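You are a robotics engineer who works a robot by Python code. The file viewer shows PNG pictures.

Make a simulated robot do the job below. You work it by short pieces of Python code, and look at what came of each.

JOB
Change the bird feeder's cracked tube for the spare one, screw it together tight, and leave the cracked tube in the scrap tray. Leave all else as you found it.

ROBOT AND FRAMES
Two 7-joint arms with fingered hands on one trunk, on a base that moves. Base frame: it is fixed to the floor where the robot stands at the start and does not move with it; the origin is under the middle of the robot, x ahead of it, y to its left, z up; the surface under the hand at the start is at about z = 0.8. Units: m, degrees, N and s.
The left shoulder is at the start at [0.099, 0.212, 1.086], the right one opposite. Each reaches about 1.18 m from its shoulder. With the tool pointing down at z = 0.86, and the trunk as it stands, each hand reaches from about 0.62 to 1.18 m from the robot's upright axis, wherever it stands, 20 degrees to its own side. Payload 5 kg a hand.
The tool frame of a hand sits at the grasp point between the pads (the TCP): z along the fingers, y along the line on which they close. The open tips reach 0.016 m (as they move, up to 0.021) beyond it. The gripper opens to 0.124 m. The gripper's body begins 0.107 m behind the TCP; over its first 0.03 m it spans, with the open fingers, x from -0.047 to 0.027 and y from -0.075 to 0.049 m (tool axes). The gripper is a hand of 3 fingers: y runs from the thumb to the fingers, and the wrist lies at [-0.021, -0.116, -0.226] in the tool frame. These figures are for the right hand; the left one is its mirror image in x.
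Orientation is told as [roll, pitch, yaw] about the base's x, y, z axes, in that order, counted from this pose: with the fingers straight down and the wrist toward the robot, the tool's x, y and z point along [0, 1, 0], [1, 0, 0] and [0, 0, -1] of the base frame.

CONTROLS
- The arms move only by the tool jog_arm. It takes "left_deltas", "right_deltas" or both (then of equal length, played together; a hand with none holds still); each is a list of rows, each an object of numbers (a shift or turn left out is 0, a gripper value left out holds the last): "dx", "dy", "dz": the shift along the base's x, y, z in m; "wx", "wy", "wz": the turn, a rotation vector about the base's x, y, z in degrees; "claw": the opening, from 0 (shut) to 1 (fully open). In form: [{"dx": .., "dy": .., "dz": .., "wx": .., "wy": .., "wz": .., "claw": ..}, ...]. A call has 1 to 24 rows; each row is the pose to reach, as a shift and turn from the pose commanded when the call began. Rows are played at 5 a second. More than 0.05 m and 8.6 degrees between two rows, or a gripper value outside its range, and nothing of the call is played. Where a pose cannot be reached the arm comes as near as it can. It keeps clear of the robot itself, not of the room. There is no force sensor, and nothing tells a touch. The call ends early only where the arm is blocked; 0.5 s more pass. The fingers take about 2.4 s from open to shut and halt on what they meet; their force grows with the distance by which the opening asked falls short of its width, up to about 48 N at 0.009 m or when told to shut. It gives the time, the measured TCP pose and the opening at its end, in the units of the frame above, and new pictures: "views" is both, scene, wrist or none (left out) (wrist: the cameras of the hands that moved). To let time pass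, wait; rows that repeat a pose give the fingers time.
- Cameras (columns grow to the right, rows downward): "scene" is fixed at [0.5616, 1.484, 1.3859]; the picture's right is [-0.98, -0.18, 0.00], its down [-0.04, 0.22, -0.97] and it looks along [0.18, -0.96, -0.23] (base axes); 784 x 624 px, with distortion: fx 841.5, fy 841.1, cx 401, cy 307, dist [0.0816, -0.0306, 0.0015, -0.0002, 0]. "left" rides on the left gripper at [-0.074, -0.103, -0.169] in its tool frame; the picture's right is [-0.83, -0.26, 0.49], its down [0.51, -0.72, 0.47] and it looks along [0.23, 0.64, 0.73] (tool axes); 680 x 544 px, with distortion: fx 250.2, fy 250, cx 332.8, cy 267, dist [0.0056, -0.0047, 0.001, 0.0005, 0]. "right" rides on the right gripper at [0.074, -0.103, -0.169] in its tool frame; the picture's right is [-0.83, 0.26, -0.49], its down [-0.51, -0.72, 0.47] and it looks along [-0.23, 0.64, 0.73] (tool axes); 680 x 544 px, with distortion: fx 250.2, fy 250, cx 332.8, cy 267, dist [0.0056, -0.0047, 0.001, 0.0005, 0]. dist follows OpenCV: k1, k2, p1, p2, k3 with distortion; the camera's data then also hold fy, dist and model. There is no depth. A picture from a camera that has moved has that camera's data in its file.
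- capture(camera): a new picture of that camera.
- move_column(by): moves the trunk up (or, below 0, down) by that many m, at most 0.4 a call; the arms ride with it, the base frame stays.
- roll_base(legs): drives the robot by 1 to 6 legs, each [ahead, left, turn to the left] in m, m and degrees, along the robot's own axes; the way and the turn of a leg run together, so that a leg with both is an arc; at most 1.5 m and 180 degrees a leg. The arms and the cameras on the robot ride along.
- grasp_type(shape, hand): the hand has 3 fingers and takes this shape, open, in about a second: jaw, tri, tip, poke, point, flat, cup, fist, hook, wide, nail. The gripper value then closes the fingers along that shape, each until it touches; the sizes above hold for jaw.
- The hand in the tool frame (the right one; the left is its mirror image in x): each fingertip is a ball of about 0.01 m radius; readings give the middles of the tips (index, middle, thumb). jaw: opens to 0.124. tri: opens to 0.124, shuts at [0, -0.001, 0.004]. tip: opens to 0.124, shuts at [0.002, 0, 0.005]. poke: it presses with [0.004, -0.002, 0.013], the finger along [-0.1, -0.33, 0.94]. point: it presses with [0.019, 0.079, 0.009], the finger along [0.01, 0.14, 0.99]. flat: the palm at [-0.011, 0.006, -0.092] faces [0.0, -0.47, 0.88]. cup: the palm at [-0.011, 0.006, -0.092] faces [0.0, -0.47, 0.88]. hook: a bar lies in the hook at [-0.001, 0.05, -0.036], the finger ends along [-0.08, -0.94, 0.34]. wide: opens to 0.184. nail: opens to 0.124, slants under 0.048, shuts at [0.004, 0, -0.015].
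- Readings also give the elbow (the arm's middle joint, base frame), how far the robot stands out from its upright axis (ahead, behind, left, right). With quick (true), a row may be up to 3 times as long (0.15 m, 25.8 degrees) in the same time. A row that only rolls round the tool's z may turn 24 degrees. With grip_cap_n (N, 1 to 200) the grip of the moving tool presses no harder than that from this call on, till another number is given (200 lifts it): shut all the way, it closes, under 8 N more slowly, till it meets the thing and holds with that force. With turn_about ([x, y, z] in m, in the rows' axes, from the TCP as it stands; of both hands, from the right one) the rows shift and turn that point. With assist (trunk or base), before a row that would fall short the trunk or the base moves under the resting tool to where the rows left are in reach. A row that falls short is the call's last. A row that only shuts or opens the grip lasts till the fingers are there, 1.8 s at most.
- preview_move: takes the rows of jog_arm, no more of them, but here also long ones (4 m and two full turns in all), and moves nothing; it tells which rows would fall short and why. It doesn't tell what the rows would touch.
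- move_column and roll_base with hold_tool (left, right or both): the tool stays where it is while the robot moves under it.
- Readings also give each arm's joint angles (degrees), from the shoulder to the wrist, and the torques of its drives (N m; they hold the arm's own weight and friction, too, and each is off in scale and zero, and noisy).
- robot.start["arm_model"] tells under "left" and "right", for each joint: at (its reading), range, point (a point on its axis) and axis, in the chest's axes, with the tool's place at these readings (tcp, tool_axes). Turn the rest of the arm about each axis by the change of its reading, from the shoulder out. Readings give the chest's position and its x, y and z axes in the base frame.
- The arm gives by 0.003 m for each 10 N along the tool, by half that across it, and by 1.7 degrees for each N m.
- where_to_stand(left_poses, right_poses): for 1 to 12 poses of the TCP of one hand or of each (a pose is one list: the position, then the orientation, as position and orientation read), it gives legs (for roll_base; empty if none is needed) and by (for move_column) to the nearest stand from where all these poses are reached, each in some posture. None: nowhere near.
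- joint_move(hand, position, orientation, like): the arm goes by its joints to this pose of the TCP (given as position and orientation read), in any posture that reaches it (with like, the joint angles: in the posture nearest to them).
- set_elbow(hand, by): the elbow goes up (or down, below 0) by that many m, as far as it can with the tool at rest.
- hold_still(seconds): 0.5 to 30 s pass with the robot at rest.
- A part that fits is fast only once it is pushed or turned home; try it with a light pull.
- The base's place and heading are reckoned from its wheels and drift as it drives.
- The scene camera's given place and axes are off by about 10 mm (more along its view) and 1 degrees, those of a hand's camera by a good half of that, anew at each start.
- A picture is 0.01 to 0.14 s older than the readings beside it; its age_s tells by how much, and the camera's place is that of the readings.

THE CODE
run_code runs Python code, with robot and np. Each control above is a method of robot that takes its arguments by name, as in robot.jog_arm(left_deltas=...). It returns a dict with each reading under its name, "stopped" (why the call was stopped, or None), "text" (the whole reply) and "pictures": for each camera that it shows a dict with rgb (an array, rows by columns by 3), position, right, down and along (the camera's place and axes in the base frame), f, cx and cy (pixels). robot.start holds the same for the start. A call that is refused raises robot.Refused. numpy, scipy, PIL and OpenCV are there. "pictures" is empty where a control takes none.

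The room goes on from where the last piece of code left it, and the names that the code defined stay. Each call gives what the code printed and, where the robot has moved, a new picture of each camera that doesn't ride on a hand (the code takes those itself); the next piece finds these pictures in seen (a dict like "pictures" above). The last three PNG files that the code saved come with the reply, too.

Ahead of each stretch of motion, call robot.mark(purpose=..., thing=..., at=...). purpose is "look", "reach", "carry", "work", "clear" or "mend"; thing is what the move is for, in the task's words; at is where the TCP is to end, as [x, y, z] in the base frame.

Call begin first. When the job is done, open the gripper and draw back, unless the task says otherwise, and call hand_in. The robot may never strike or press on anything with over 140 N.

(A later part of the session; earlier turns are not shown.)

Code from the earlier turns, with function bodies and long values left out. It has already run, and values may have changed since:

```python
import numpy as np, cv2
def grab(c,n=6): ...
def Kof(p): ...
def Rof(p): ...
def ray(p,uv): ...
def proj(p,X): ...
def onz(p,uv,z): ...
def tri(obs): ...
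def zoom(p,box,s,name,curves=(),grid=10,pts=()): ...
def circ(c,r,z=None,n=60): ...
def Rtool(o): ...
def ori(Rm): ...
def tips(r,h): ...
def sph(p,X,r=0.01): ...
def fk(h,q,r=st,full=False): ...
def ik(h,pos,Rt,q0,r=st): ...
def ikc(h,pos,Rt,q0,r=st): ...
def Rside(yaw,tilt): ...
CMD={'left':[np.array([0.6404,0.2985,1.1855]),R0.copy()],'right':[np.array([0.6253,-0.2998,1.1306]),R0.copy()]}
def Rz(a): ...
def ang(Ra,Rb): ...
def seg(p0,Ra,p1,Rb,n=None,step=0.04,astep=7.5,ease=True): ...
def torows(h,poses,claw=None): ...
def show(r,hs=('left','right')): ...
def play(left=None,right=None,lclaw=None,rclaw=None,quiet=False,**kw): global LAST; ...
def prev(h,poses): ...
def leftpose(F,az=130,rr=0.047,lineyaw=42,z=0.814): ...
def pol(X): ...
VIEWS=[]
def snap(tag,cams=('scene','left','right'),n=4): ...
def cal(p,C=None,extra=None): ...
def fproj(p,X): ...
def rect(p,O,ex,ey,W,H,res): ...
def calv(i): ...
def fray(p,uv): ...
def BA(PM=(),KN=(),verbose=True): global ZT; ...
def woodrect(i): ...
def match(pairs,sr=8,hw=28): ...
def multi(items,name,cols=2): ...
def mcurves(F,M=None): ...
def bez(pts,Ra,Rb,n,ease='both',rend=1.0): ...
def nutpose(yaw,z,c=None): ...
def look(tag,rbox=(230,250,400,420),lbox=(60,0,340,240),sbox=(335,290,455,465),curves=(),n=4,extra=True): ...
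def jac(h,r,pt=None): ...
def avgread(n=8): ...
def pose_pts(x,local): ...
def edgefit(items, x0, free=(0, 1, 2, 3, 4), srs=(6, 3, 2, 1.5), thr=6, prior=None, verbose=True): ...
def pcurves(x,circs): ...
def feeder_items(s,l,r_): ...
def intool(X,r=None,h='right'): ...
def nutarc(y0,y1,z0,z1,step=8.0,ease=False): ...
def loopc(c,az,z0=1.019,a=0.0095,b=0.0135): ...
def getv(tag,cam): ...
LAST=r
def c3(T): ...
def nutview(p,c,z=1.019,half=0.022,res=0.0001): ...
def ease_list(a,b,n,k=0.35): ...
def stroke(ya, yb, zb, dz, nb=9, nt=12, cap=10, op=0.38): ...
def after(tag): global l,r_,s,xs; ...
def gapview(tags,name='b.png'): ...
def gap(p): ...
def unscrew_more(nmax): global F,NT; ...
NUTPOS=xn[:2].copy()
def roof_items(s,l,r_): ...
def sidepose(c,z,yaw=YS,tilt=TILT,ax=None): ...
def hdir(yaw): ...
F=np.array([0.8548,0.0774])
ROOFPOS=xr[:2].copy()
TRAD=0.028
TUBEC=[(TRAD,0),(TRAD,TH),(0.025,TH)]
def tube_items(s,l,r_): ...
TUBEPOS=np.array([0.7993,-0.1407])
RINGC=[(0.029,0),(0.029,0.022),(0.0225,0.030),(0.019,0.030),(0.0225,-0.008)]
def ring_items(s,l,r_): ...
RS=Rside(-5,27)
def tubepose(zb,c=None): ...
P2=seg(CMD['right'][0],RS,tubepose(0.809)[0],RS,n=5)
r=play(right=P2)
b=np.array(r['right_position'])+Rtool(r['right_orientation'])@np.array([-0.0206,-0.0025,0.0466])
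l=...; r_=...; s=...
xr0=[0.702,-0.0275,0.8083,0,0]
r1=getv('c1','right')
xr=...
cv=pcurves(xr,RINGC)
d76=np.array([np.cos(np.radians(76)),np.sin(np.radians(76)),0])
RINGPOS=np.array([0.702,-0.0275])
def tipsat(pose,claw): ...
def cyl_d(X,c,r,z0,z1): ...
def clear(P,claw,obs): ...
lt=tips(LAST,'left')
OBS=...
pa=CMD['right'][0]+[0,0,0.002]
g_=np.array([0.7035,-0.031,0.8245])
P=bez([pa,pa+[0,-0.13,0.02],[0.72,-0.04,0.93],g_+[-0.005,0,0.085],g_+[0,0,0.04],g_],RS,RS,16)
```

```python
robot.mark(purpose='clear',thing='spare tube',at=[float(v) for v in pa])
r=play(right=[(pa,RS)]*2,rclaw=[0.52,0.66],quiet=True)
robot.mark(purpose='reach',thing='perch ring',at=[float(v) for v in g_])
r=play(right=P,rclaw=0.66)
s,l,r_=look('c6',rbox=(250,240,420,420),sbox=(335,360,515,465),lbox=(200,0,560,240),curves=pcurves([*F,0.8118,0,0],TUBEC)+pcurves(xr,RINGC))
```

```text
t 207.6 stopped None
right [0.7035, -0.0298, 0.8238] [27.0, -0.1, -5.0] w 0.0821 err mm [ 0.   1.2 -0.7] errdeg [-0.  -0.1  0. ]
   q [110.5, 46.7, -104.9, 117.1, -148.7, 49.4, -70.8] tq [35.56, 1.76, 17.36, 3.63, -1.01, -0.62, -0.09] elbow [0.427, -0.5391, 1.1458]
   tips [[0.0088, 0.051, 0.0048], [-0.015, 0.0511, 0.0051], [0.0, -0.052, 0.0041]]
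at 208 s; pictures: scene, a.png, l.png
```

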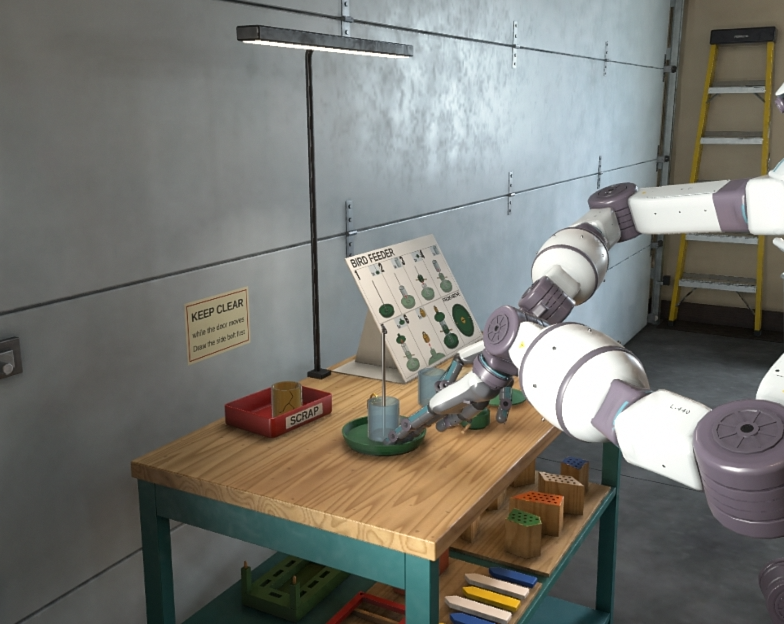

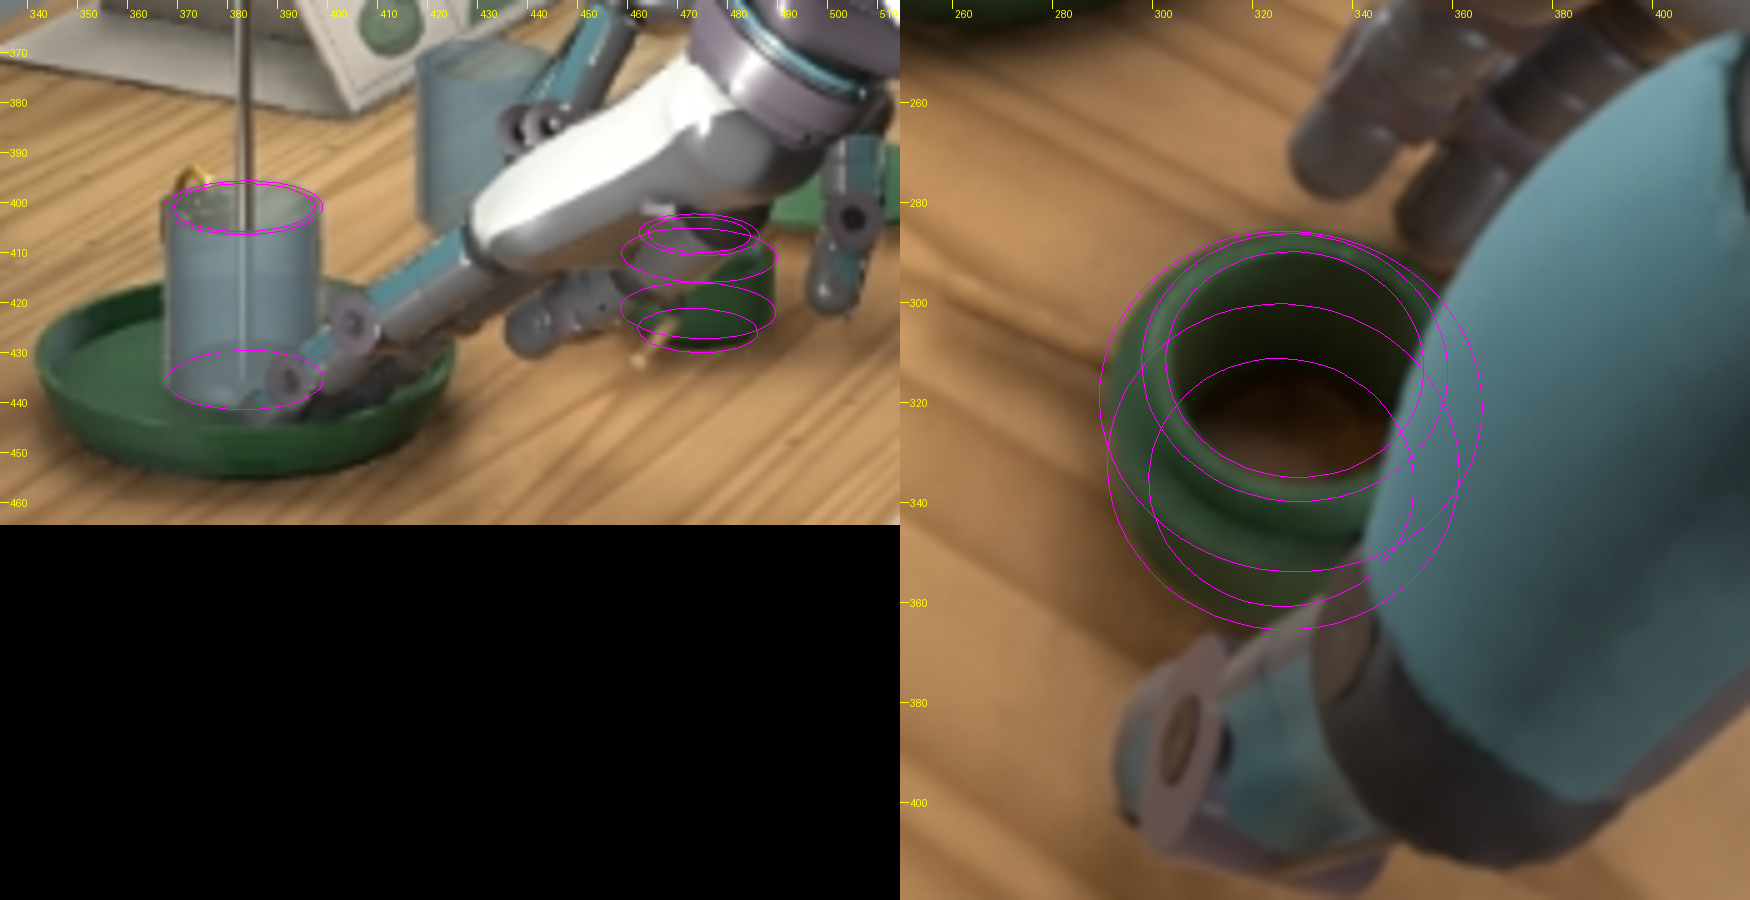

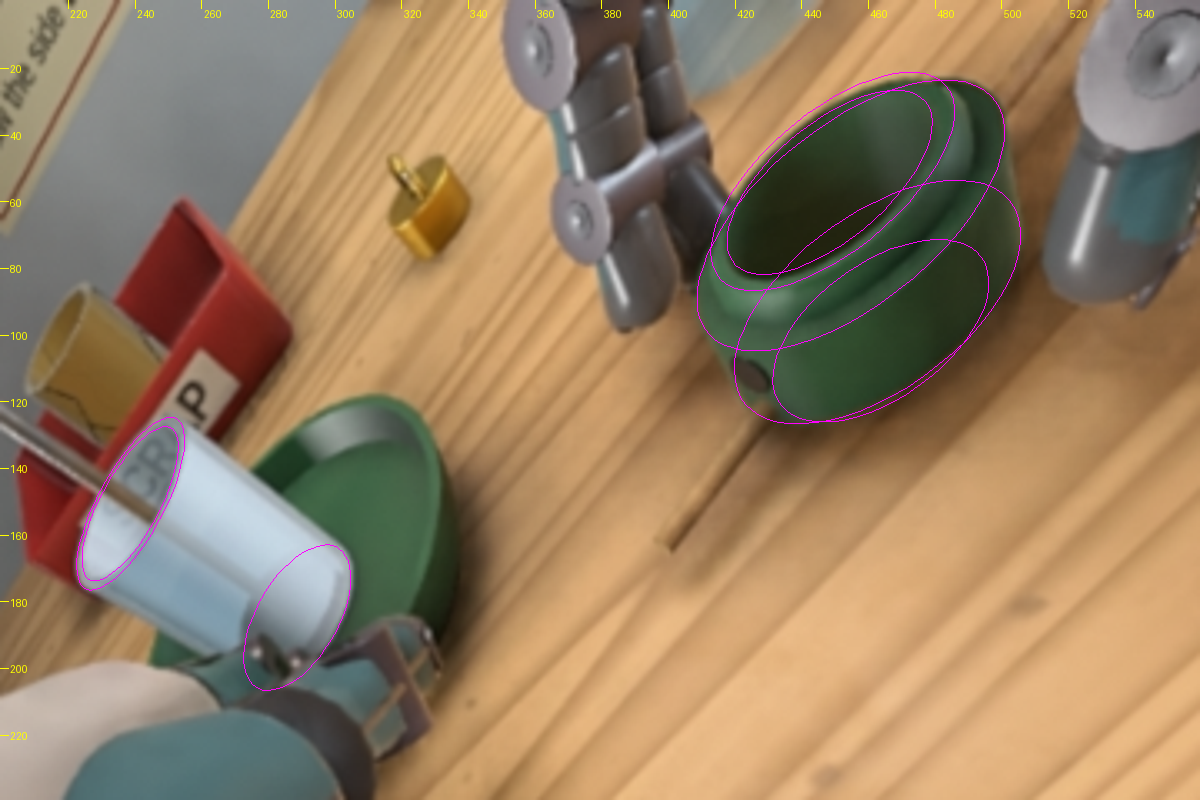

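```python
cur=tuple(CMD['right'])
r=play(right=[cur]*3,rclaw=[0.58,0.52,0],grip_cap_n=9)
print(tips(r,'right'), c3(tips(r,'right')))
s,l,r_=look('c7',rbox=(250,240,420,420),sbox=(435,360,515,445),lbox=(360,0,560,180),curves=pcurves(xr,RINGC))
x=edgefit([(l,0.029,0.022,(95,140)),(l,0.029,0,(95,150)),(l,0.019,0.029,(0,360)),(r_,0.019,0.029,(10,200)),(r_,0.029,0.022,(60,150)),(s,0.029,0,(60,160))],xr,free=(0,1,2),srs=(4,2,1.5))
print(x[:3]-np.array(r['right_position']))
```

```text
t 209.5 stopped None
right [0.7036, -0.0299, 0.8237] [27.0, -0.1, -5.0] w 0.0525 err mm [ 0.1  1.1 -0.8] errdeg [-0.  -0.1  0. ]
   q [110.5, 46.7, -104.9, 117.1, -148.7, 49.4, -70.8] tq [35.95, 2.26, 17.12, 3.9, -0.95, -0.67, -0.14] elbow [0.427, -0.5391, 1.1458]
   tips [[0.0091, 0.0371, 0.0052], [-0.0159, 0.0361, 0.0047], [0.0, -0.0354, 0.0024]]
[[ 0.7415 -0.0227  0.8233]
 [ 0.7385 -0.045   0.8124]
 [ 0.6684 -0.0257  0.8215]] (array([ 0.7052, -0.0293]), np.float64(0.03690097460065421))
fit [ 0.7057 -0.0284  0.806 ] tilt [0. 0.] [(10, 0.18), (14, 0.14), (50, 0.25), (45, 0.26), (20, 0.28), (19, 0.87)]
[ 0.0021  0.0015 -0.0177]
at 210 s; pictures: scene, a.png, l.png
```

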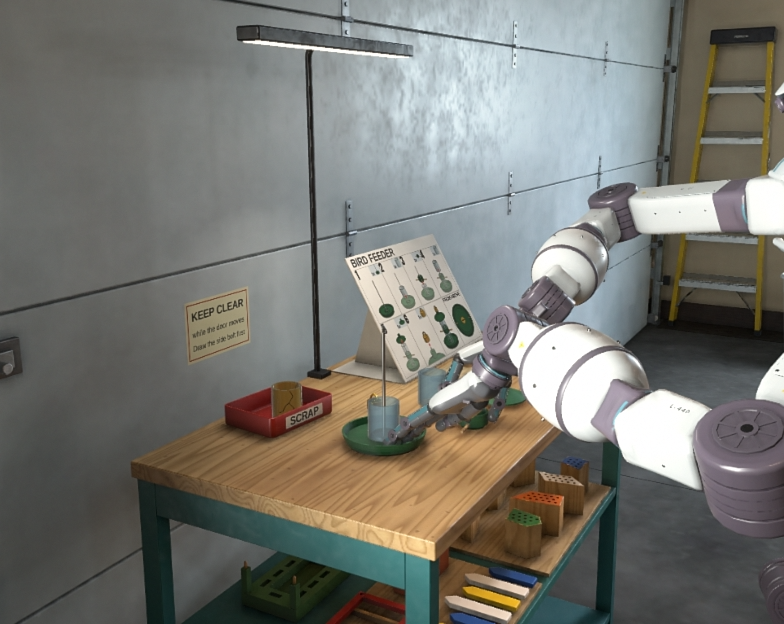

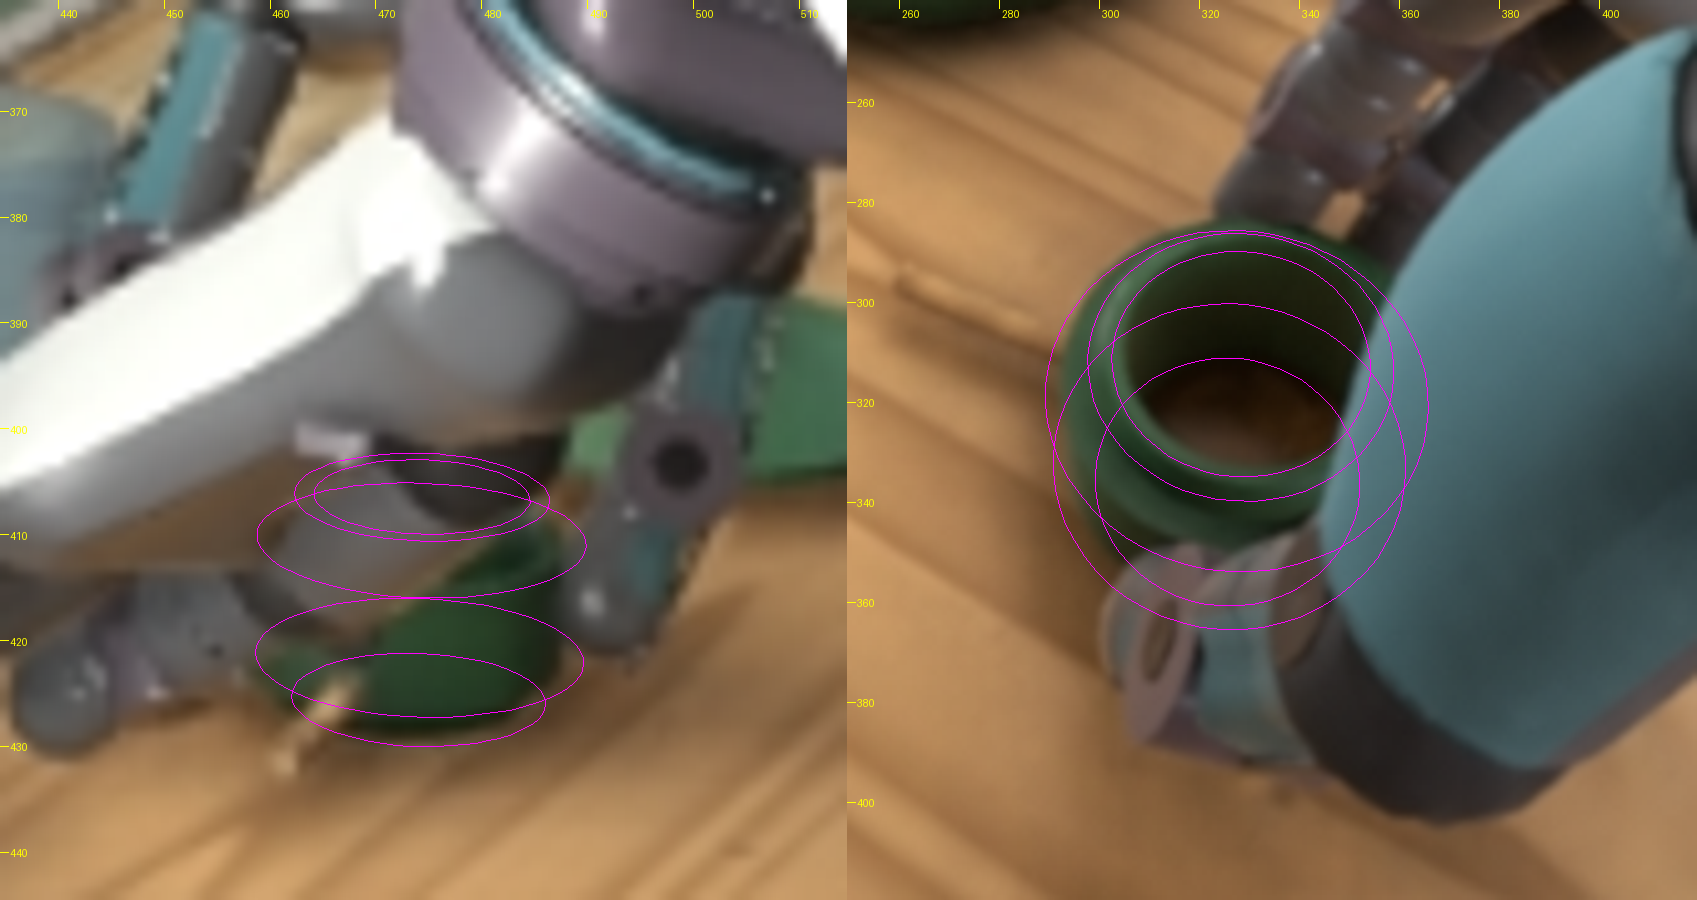

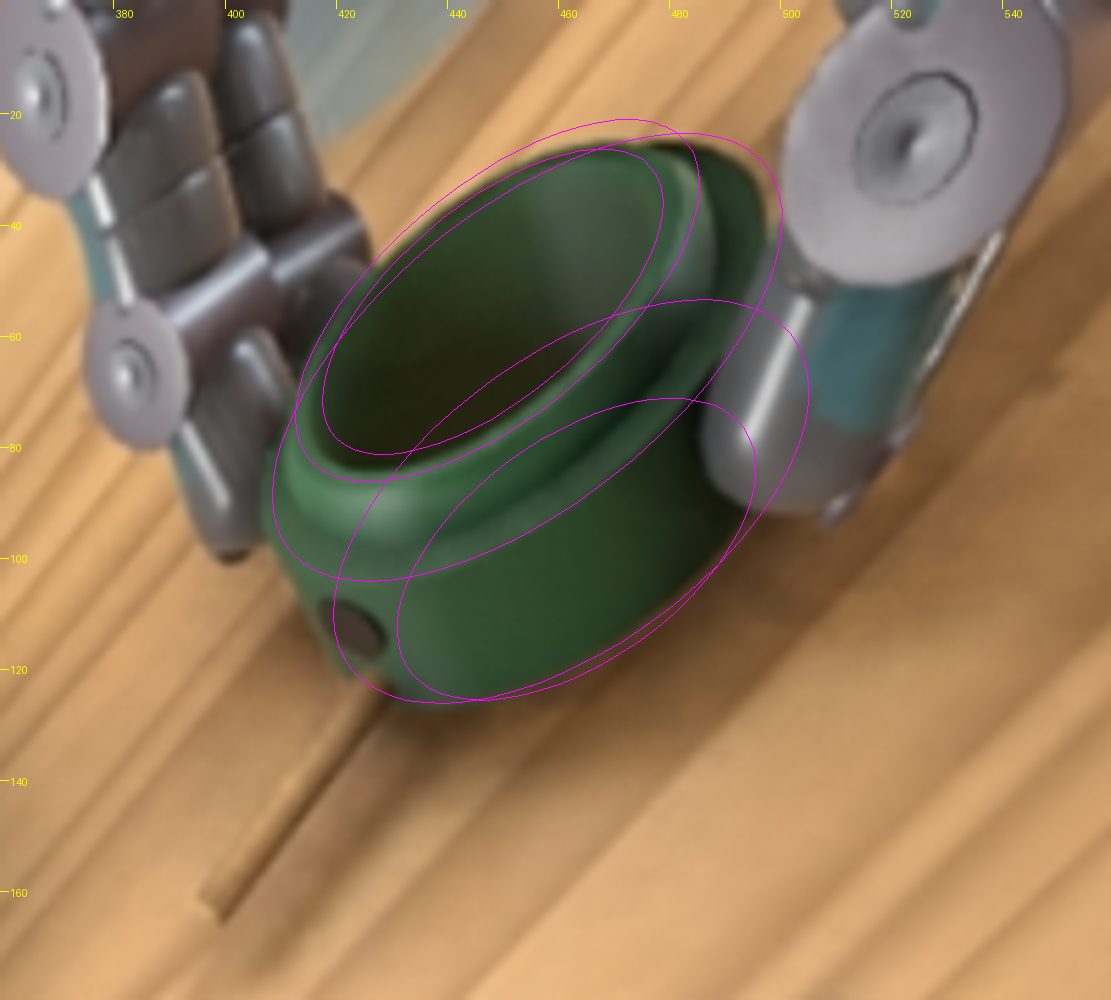

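```python
OFFR=np.array([0.0015,0.002,-0.017])
def ringpose(zb,c=None):
    c=F if c is None else c
    return np.array([c[0],c[1],zb])-OFFR,RS
pa=CMD['right'][0]; tg=ringpose(1.036)[0]
P=bez([pa,pa+[0,0,0.12],[0.76,-0.04,1.07],tg+[-0.02,-0.05,0.02],tg+[0,0,0.02],tg],RS,RS,17)
print(np.round([p for p,_ in P],3)); print(getv('c7','left')['position'])
robot.mark(purpose='carry',thing='perch ring',at=[float(v) for v in ringpose(0.877)[0]])
r=play(right=P)
b=np.array(r['right_position'])+OFFR; print(b)
s,l,r_=look('c8',rbox=(250,240,420,420),sbox=(335,270,455,365),lbox=(0,0,200,150),curves=pcurves([*b,0,0],RINGC)+[np.array([[*F,0.811],[*F,1.0145]])])
```

```text
[[ 0.704 -0.031  0.83 ]
 [ 0.704 -0.031  0.847]
 [ 0.707 -0.031  0.874]
 [ 0.713 -0.031  0.907]
 [ 0.724 -0.029  0.943]
 [ 0.74  -0.024  0.978]
 [ 0.759 -0.016  1.009]
 [ 0.779 -0.004  1.034]
 [ 0.8    0.012  1.051]
 [ 0.818  0.028  1.061]
 [ 0.832  0.044  1.065]
 [ 0.842  0.057  1.066]
 [ 0.849  0.067  1.063]
 [ 0.852  0.072  1.06 ]
 [ 0.853  0.075  1.057]
 [ 0.853  0.075  1.054]
 [ 0.853  0.075  1.053]]
[0.5826 0.1202 0.9648]
t 213.3 stopped None
right [0.8522, 0.0762, 1.0526] [27.0, -0.1, -5.0] w 0.051 err mm [-1.1  0.8 -0.4] errdeg [-0.  -0.1  0. ]
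   q [128.1, 29.6, -98.1, 95.0, -115.8, 53.1, -88.8] tq [45.87, -0.32, 19.85, -2.22, -1.09, -1.1, -0.03] elbow [0.5104, -0.4165, 1.2704]
   tips [[0.008, 0.0371, 0.0043], [-0.0157, 0.0354, 0.0046], [0.0007, -0.0358, 0.004]]
[0.8537 0.0782 1.0356]
at 213 s; pictures: scene, a.png, l.png
```

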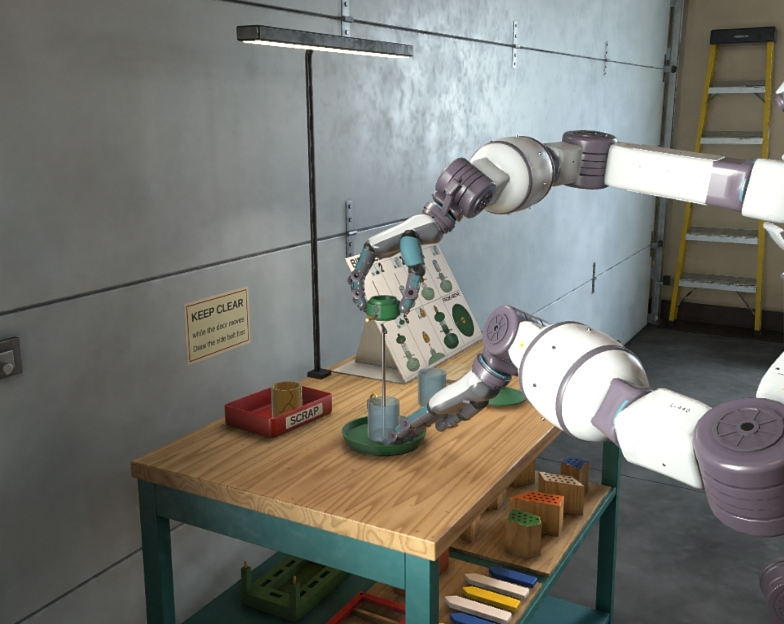

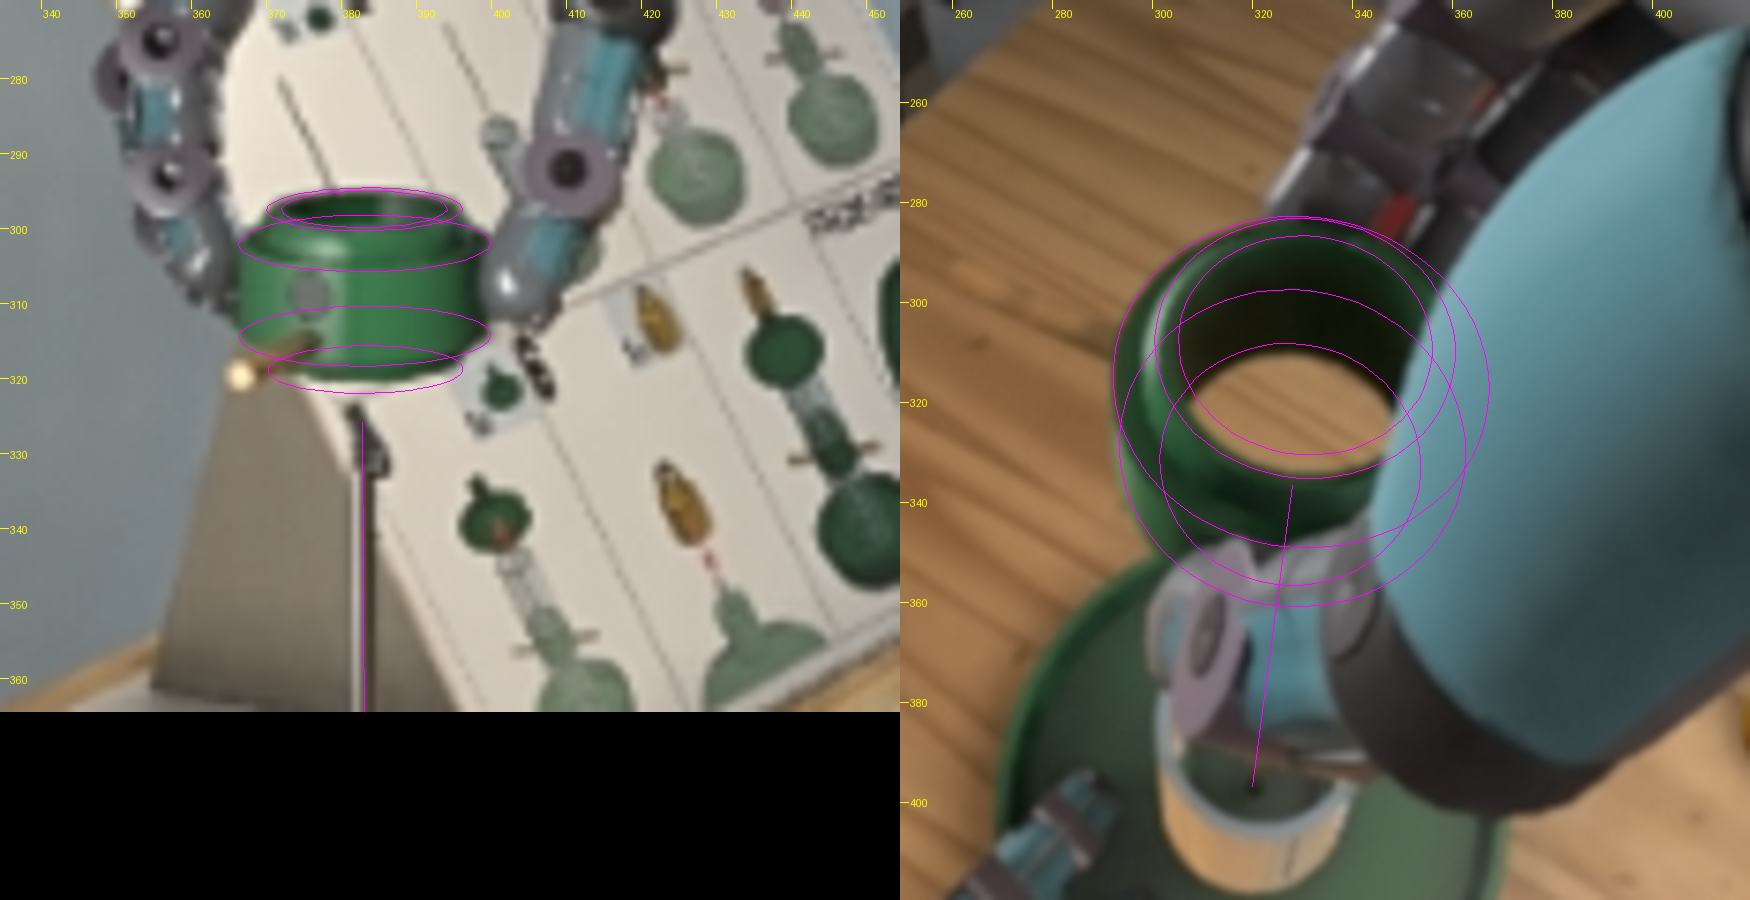

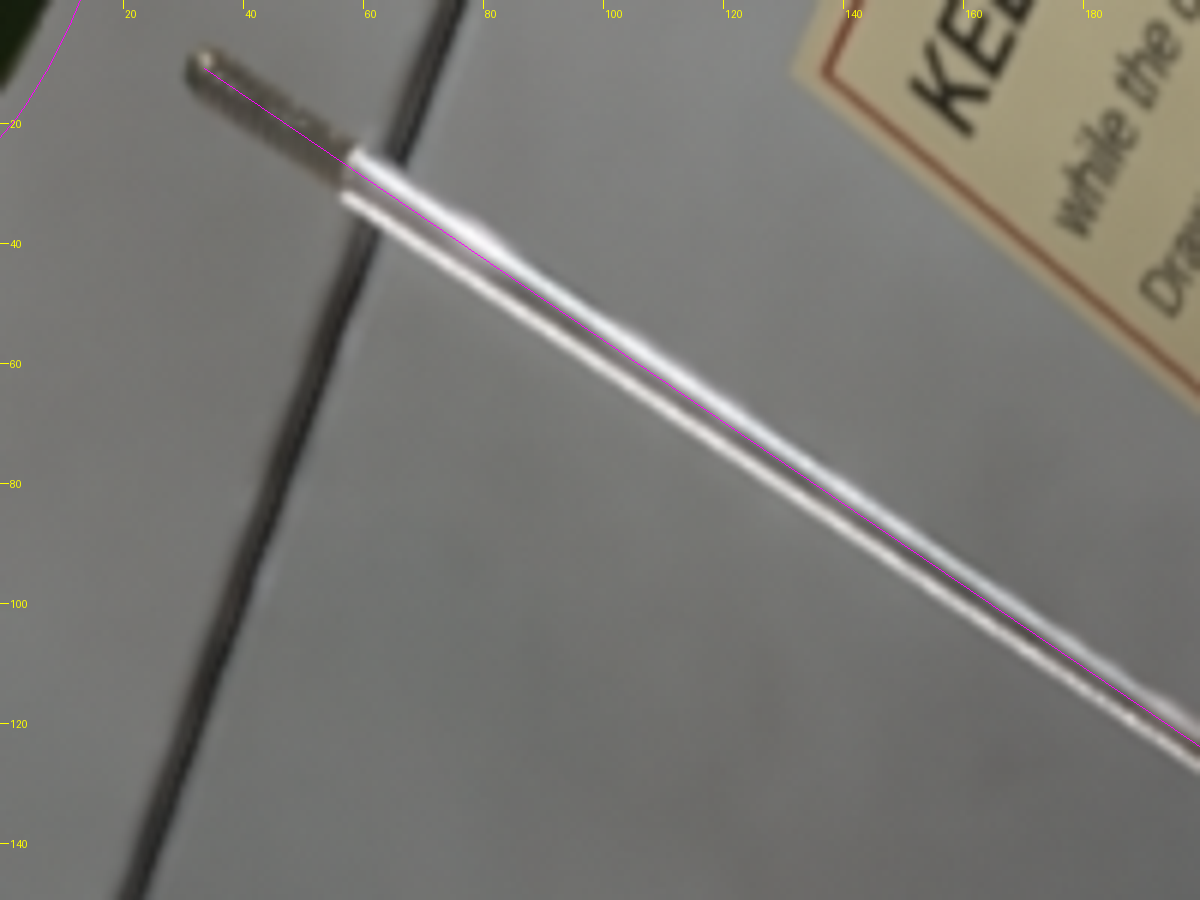

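```python
P=seg(CMD['right'][0],RS,ringpose(0.890)[0]+[0.0005,0,0],RS,n=8)
r=play(right=P)
b=np.array(r['right_position'])+OFFR; print(b)
s,l,r_=look('c9',rbox=(250,240,420,420),sbox=(335,360,435,450),lbox=(160,70,320,220),curves=pcurves([*F,0.890,0,0],RINGC[:2]+[(0.019,0.029)])+pcurves([*F,0.8118,0,0],TUBEC[1:2]))
x=edgefit([(l,0.029,(0.002,0.02),-1),(l,0.029,(0.002,0.02),1),(l,0.029,0.022,(95,130)),(l,0.029,0,(95,150)),(r_,0.019,0.029,(10,200)),(r_,0.029,0.022,(60,150)),(s,0.029,0,(100,160)),(s,0.029,0.022,(40,160))],[*b,0,0],srs=(4,2,1.5))
xt=edgefit([(l,TRAD,(0.02,0.06),-1),(l,TRAD,(0.02,0.06),1),(s,TRAD,(0.03,0.06),1),(s,TRAD,(0.03,0.06),-1)],[*F,0.8118,0,0],free=(0,1),srs=(3,2,1.5))
```

```text
t 215.4 stopped None
right [0.8544, 0.0749, 0.9091] [27.0, -0.1, -5.0] w 0.0515 err mm [ 0.6 -0.5  2.1] errdeg [-0.  -0.1  0. ]
   q [118.8, 28.6, -102.2, 93.2, -128.7, 46.5, -82.4] tq [45.93, 0.6, 19.44, -0.25, -0.95, -0.86, -0.11] elbow [0.5114, -0.4066, 1.1968]
   tips [[0.008, 0.0371, 0.0043], [-0.0157, 0.0354, 0.0046], [-0.0003, -0.0351, 0.0033]]
[0.8559 0.0769 0.8921]
fit [0.8596 0.0782 0.8921] tilt [ 0.16 -5.25] [(13, 0.25), (0, None), (9, 0.08), (11, 0.61), (41, 0.17), (20, 0.28), (7, 0.94), (19, 0.33)]
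fit [0.8558 0.076  0.8118] tilt [0. 0.] [(10, 1.13), (13, 0.16), (14, 0.15), (14, 0.4)]
at 215 s; pictures: scene, a.png, l.png
```

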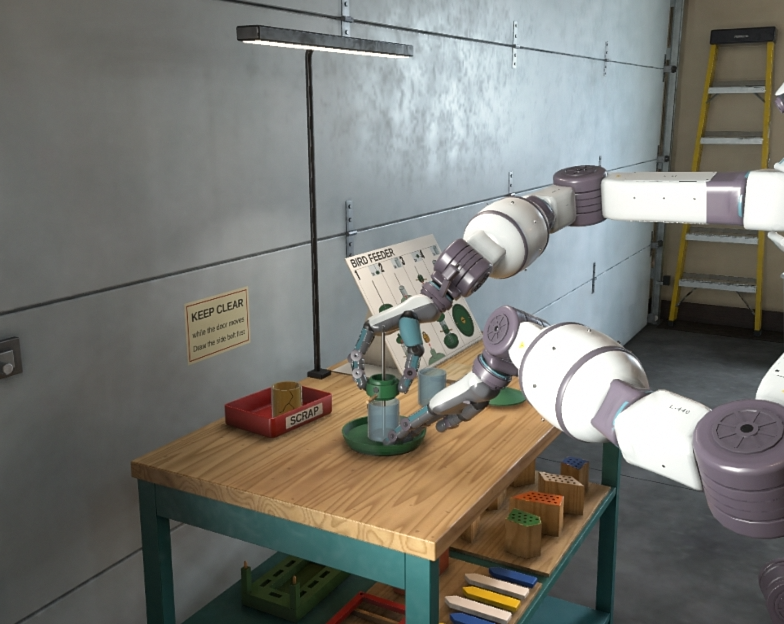

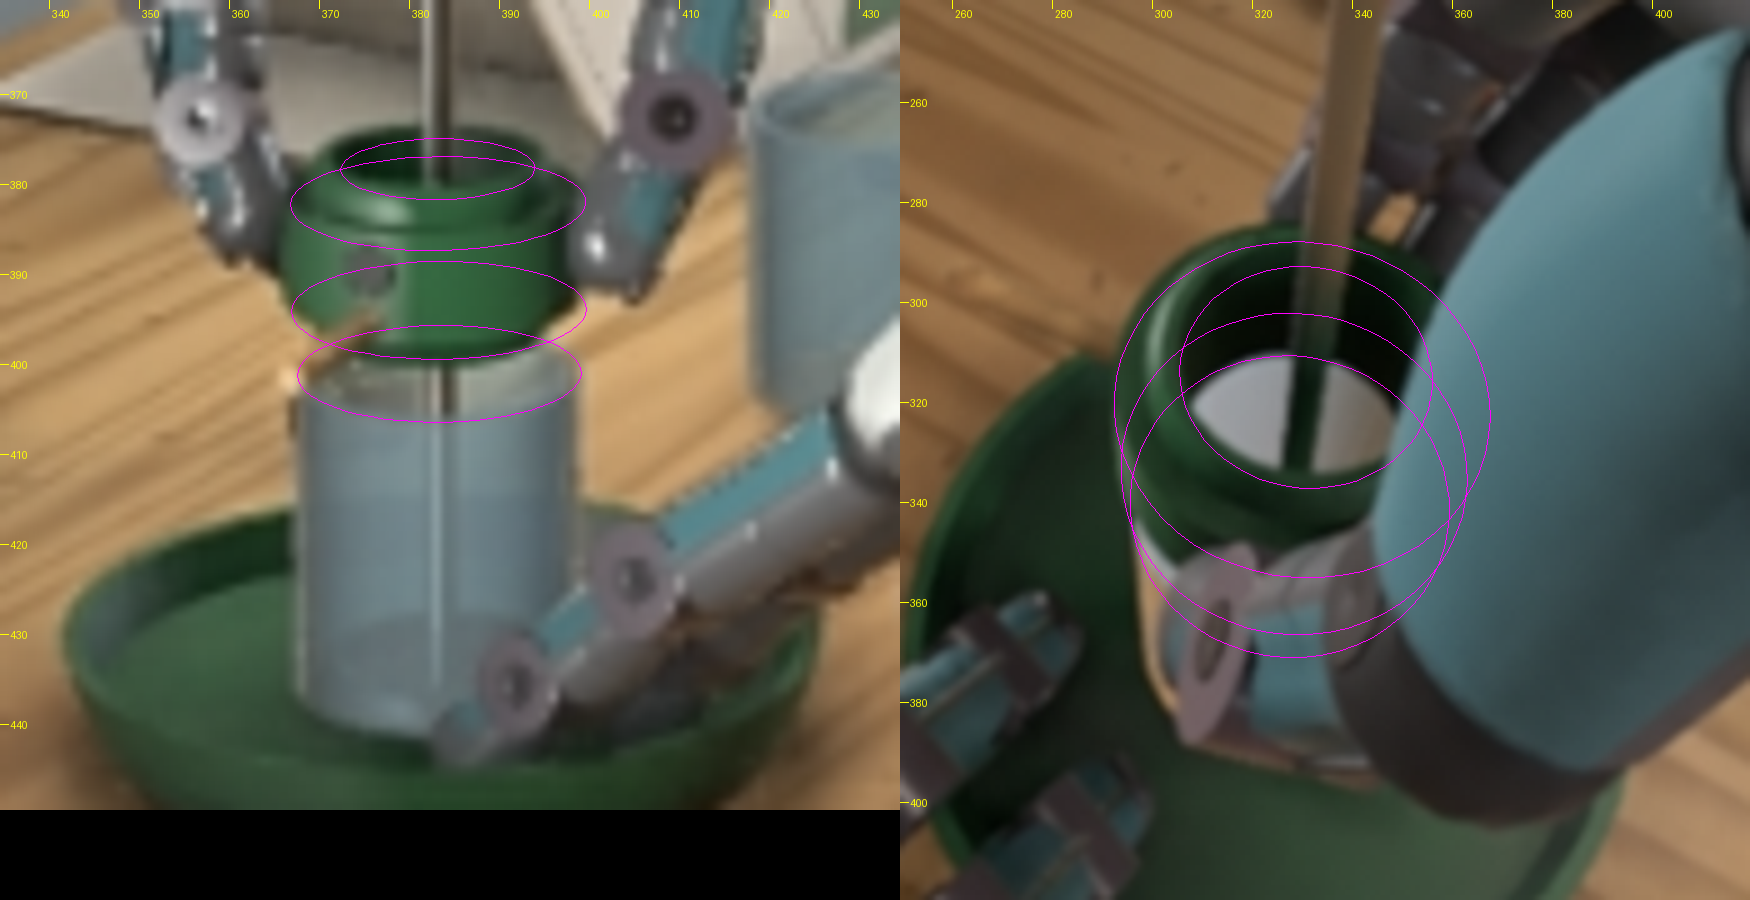

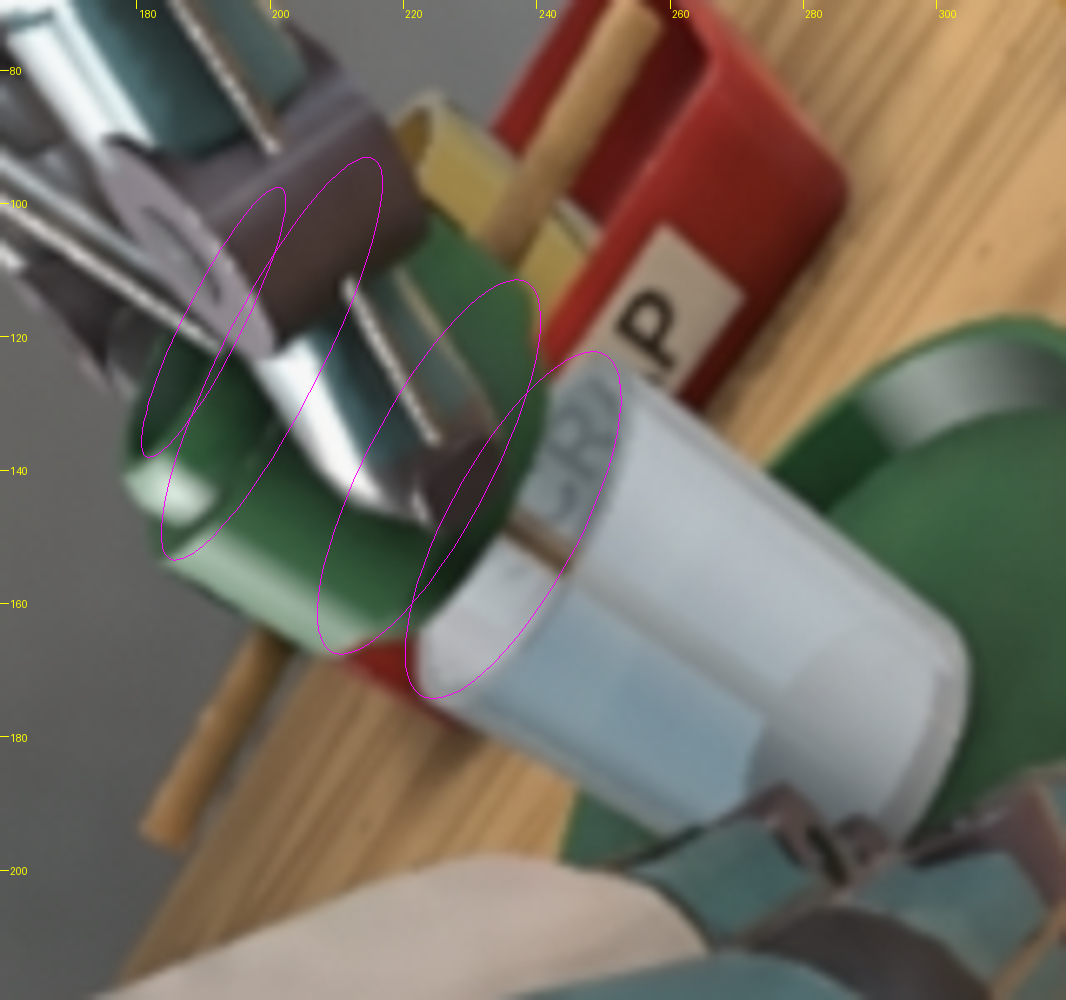

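```python
cv=pcurves(x,[(0.029,0),(0.029,0.022),(0.019,0.029),(0.0215,-0.006)])+pcurves([0.8555,0.077,0.8118,0,0],TUBEC[1:2])
multi([(s,(355,365,410,415),16,dict(curves=cv)),(r_,(280,270,380,370),8,dict(curves=cv)),(l,(165,85,265,185),8,dict(curves=cv))],'a.png')
```

```text
at 215 s; pictures: a.png
```

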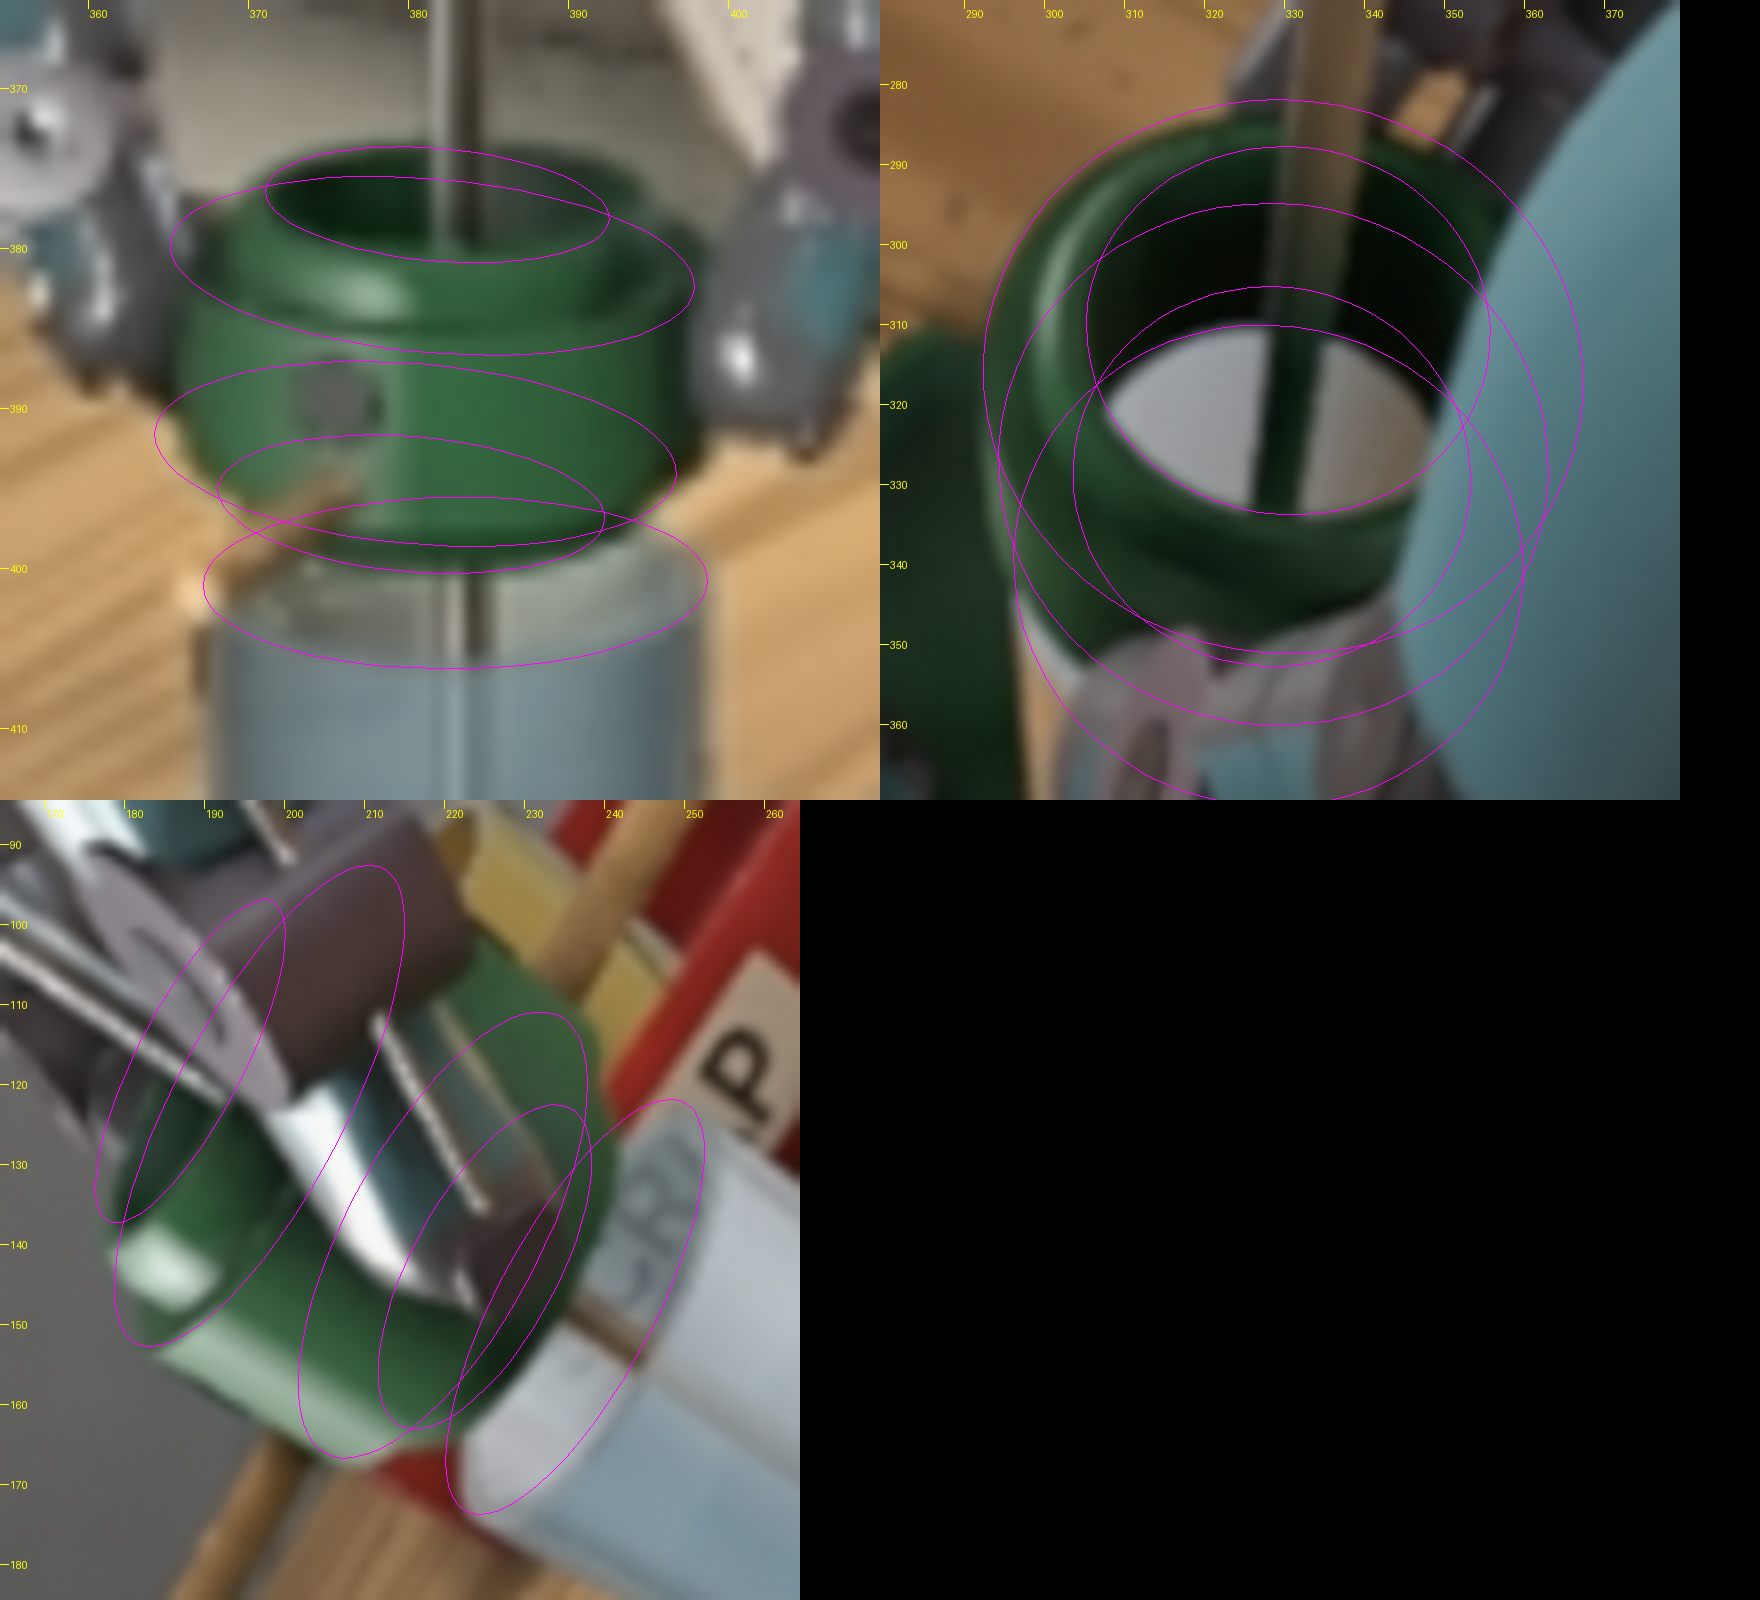

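```python
pa=CMD['right'][0]
P=bez([pa,pa+[-0.0022,0,-0.003],pa+[-0.0022,0,-0.008],pa+[-0.0022,0,-0.0165]],RS,RS,5)
r=play(right=P)
s,l,r_=look('c10',rbox=(250,240,420,420),sbox=(335,360,435,450),lbox=(160,70,320,220),curves=pcurves([0.8552,0.0774,0.877,0,0],RINGC[:2]+[(0.019,0.029)]))
print([v['tag'] for v in VIEWS if v['cam']=='scene'][-22:])
multi([(getv('atring','scene'),(355,365,410,415),14),(s,(355,365,410,415),14),(getv('atring','left'),(165,85,285,205),6),(l,(165,85,285,205),6)],'b.png')
```

```text
t 217.0 stopped None
right [0.8524, 0.0763, 0.892] [27.0, -0.2, -5.0] w 0.0518 err mm [0.8 0.9 1.5] errdeg [-0.  -0.2  0. ]
   q [117.4, 28.5, -102.3, 93.2, -130.7, 46.2, -81.4] tq [43.58, 0.39, 17.84, 0.92, -0.7, -0.54, -0.14] elbow [0.5138, -0.4093, 1.1847]
   tips [[0.008, 0.0371, 0.0043], [-0.0157, 0.0354, 0.0046], [-0.0003, -0.0351, 0.0033]]
['attube', 'tubelift', 'tubedown', 'tubeleft', 'atring', 'ringlift', 'ringdown', 'ringleft', 'atcracked', 'crackedlift', 'intray', 'atspare', 'c1', 'c2', 'c3', 'c4', 'c5', 'c6', 'c7', 'c8', 'c9', 'c10']
at 217 s; pictures: scene, a.png, l.png, b.png
```

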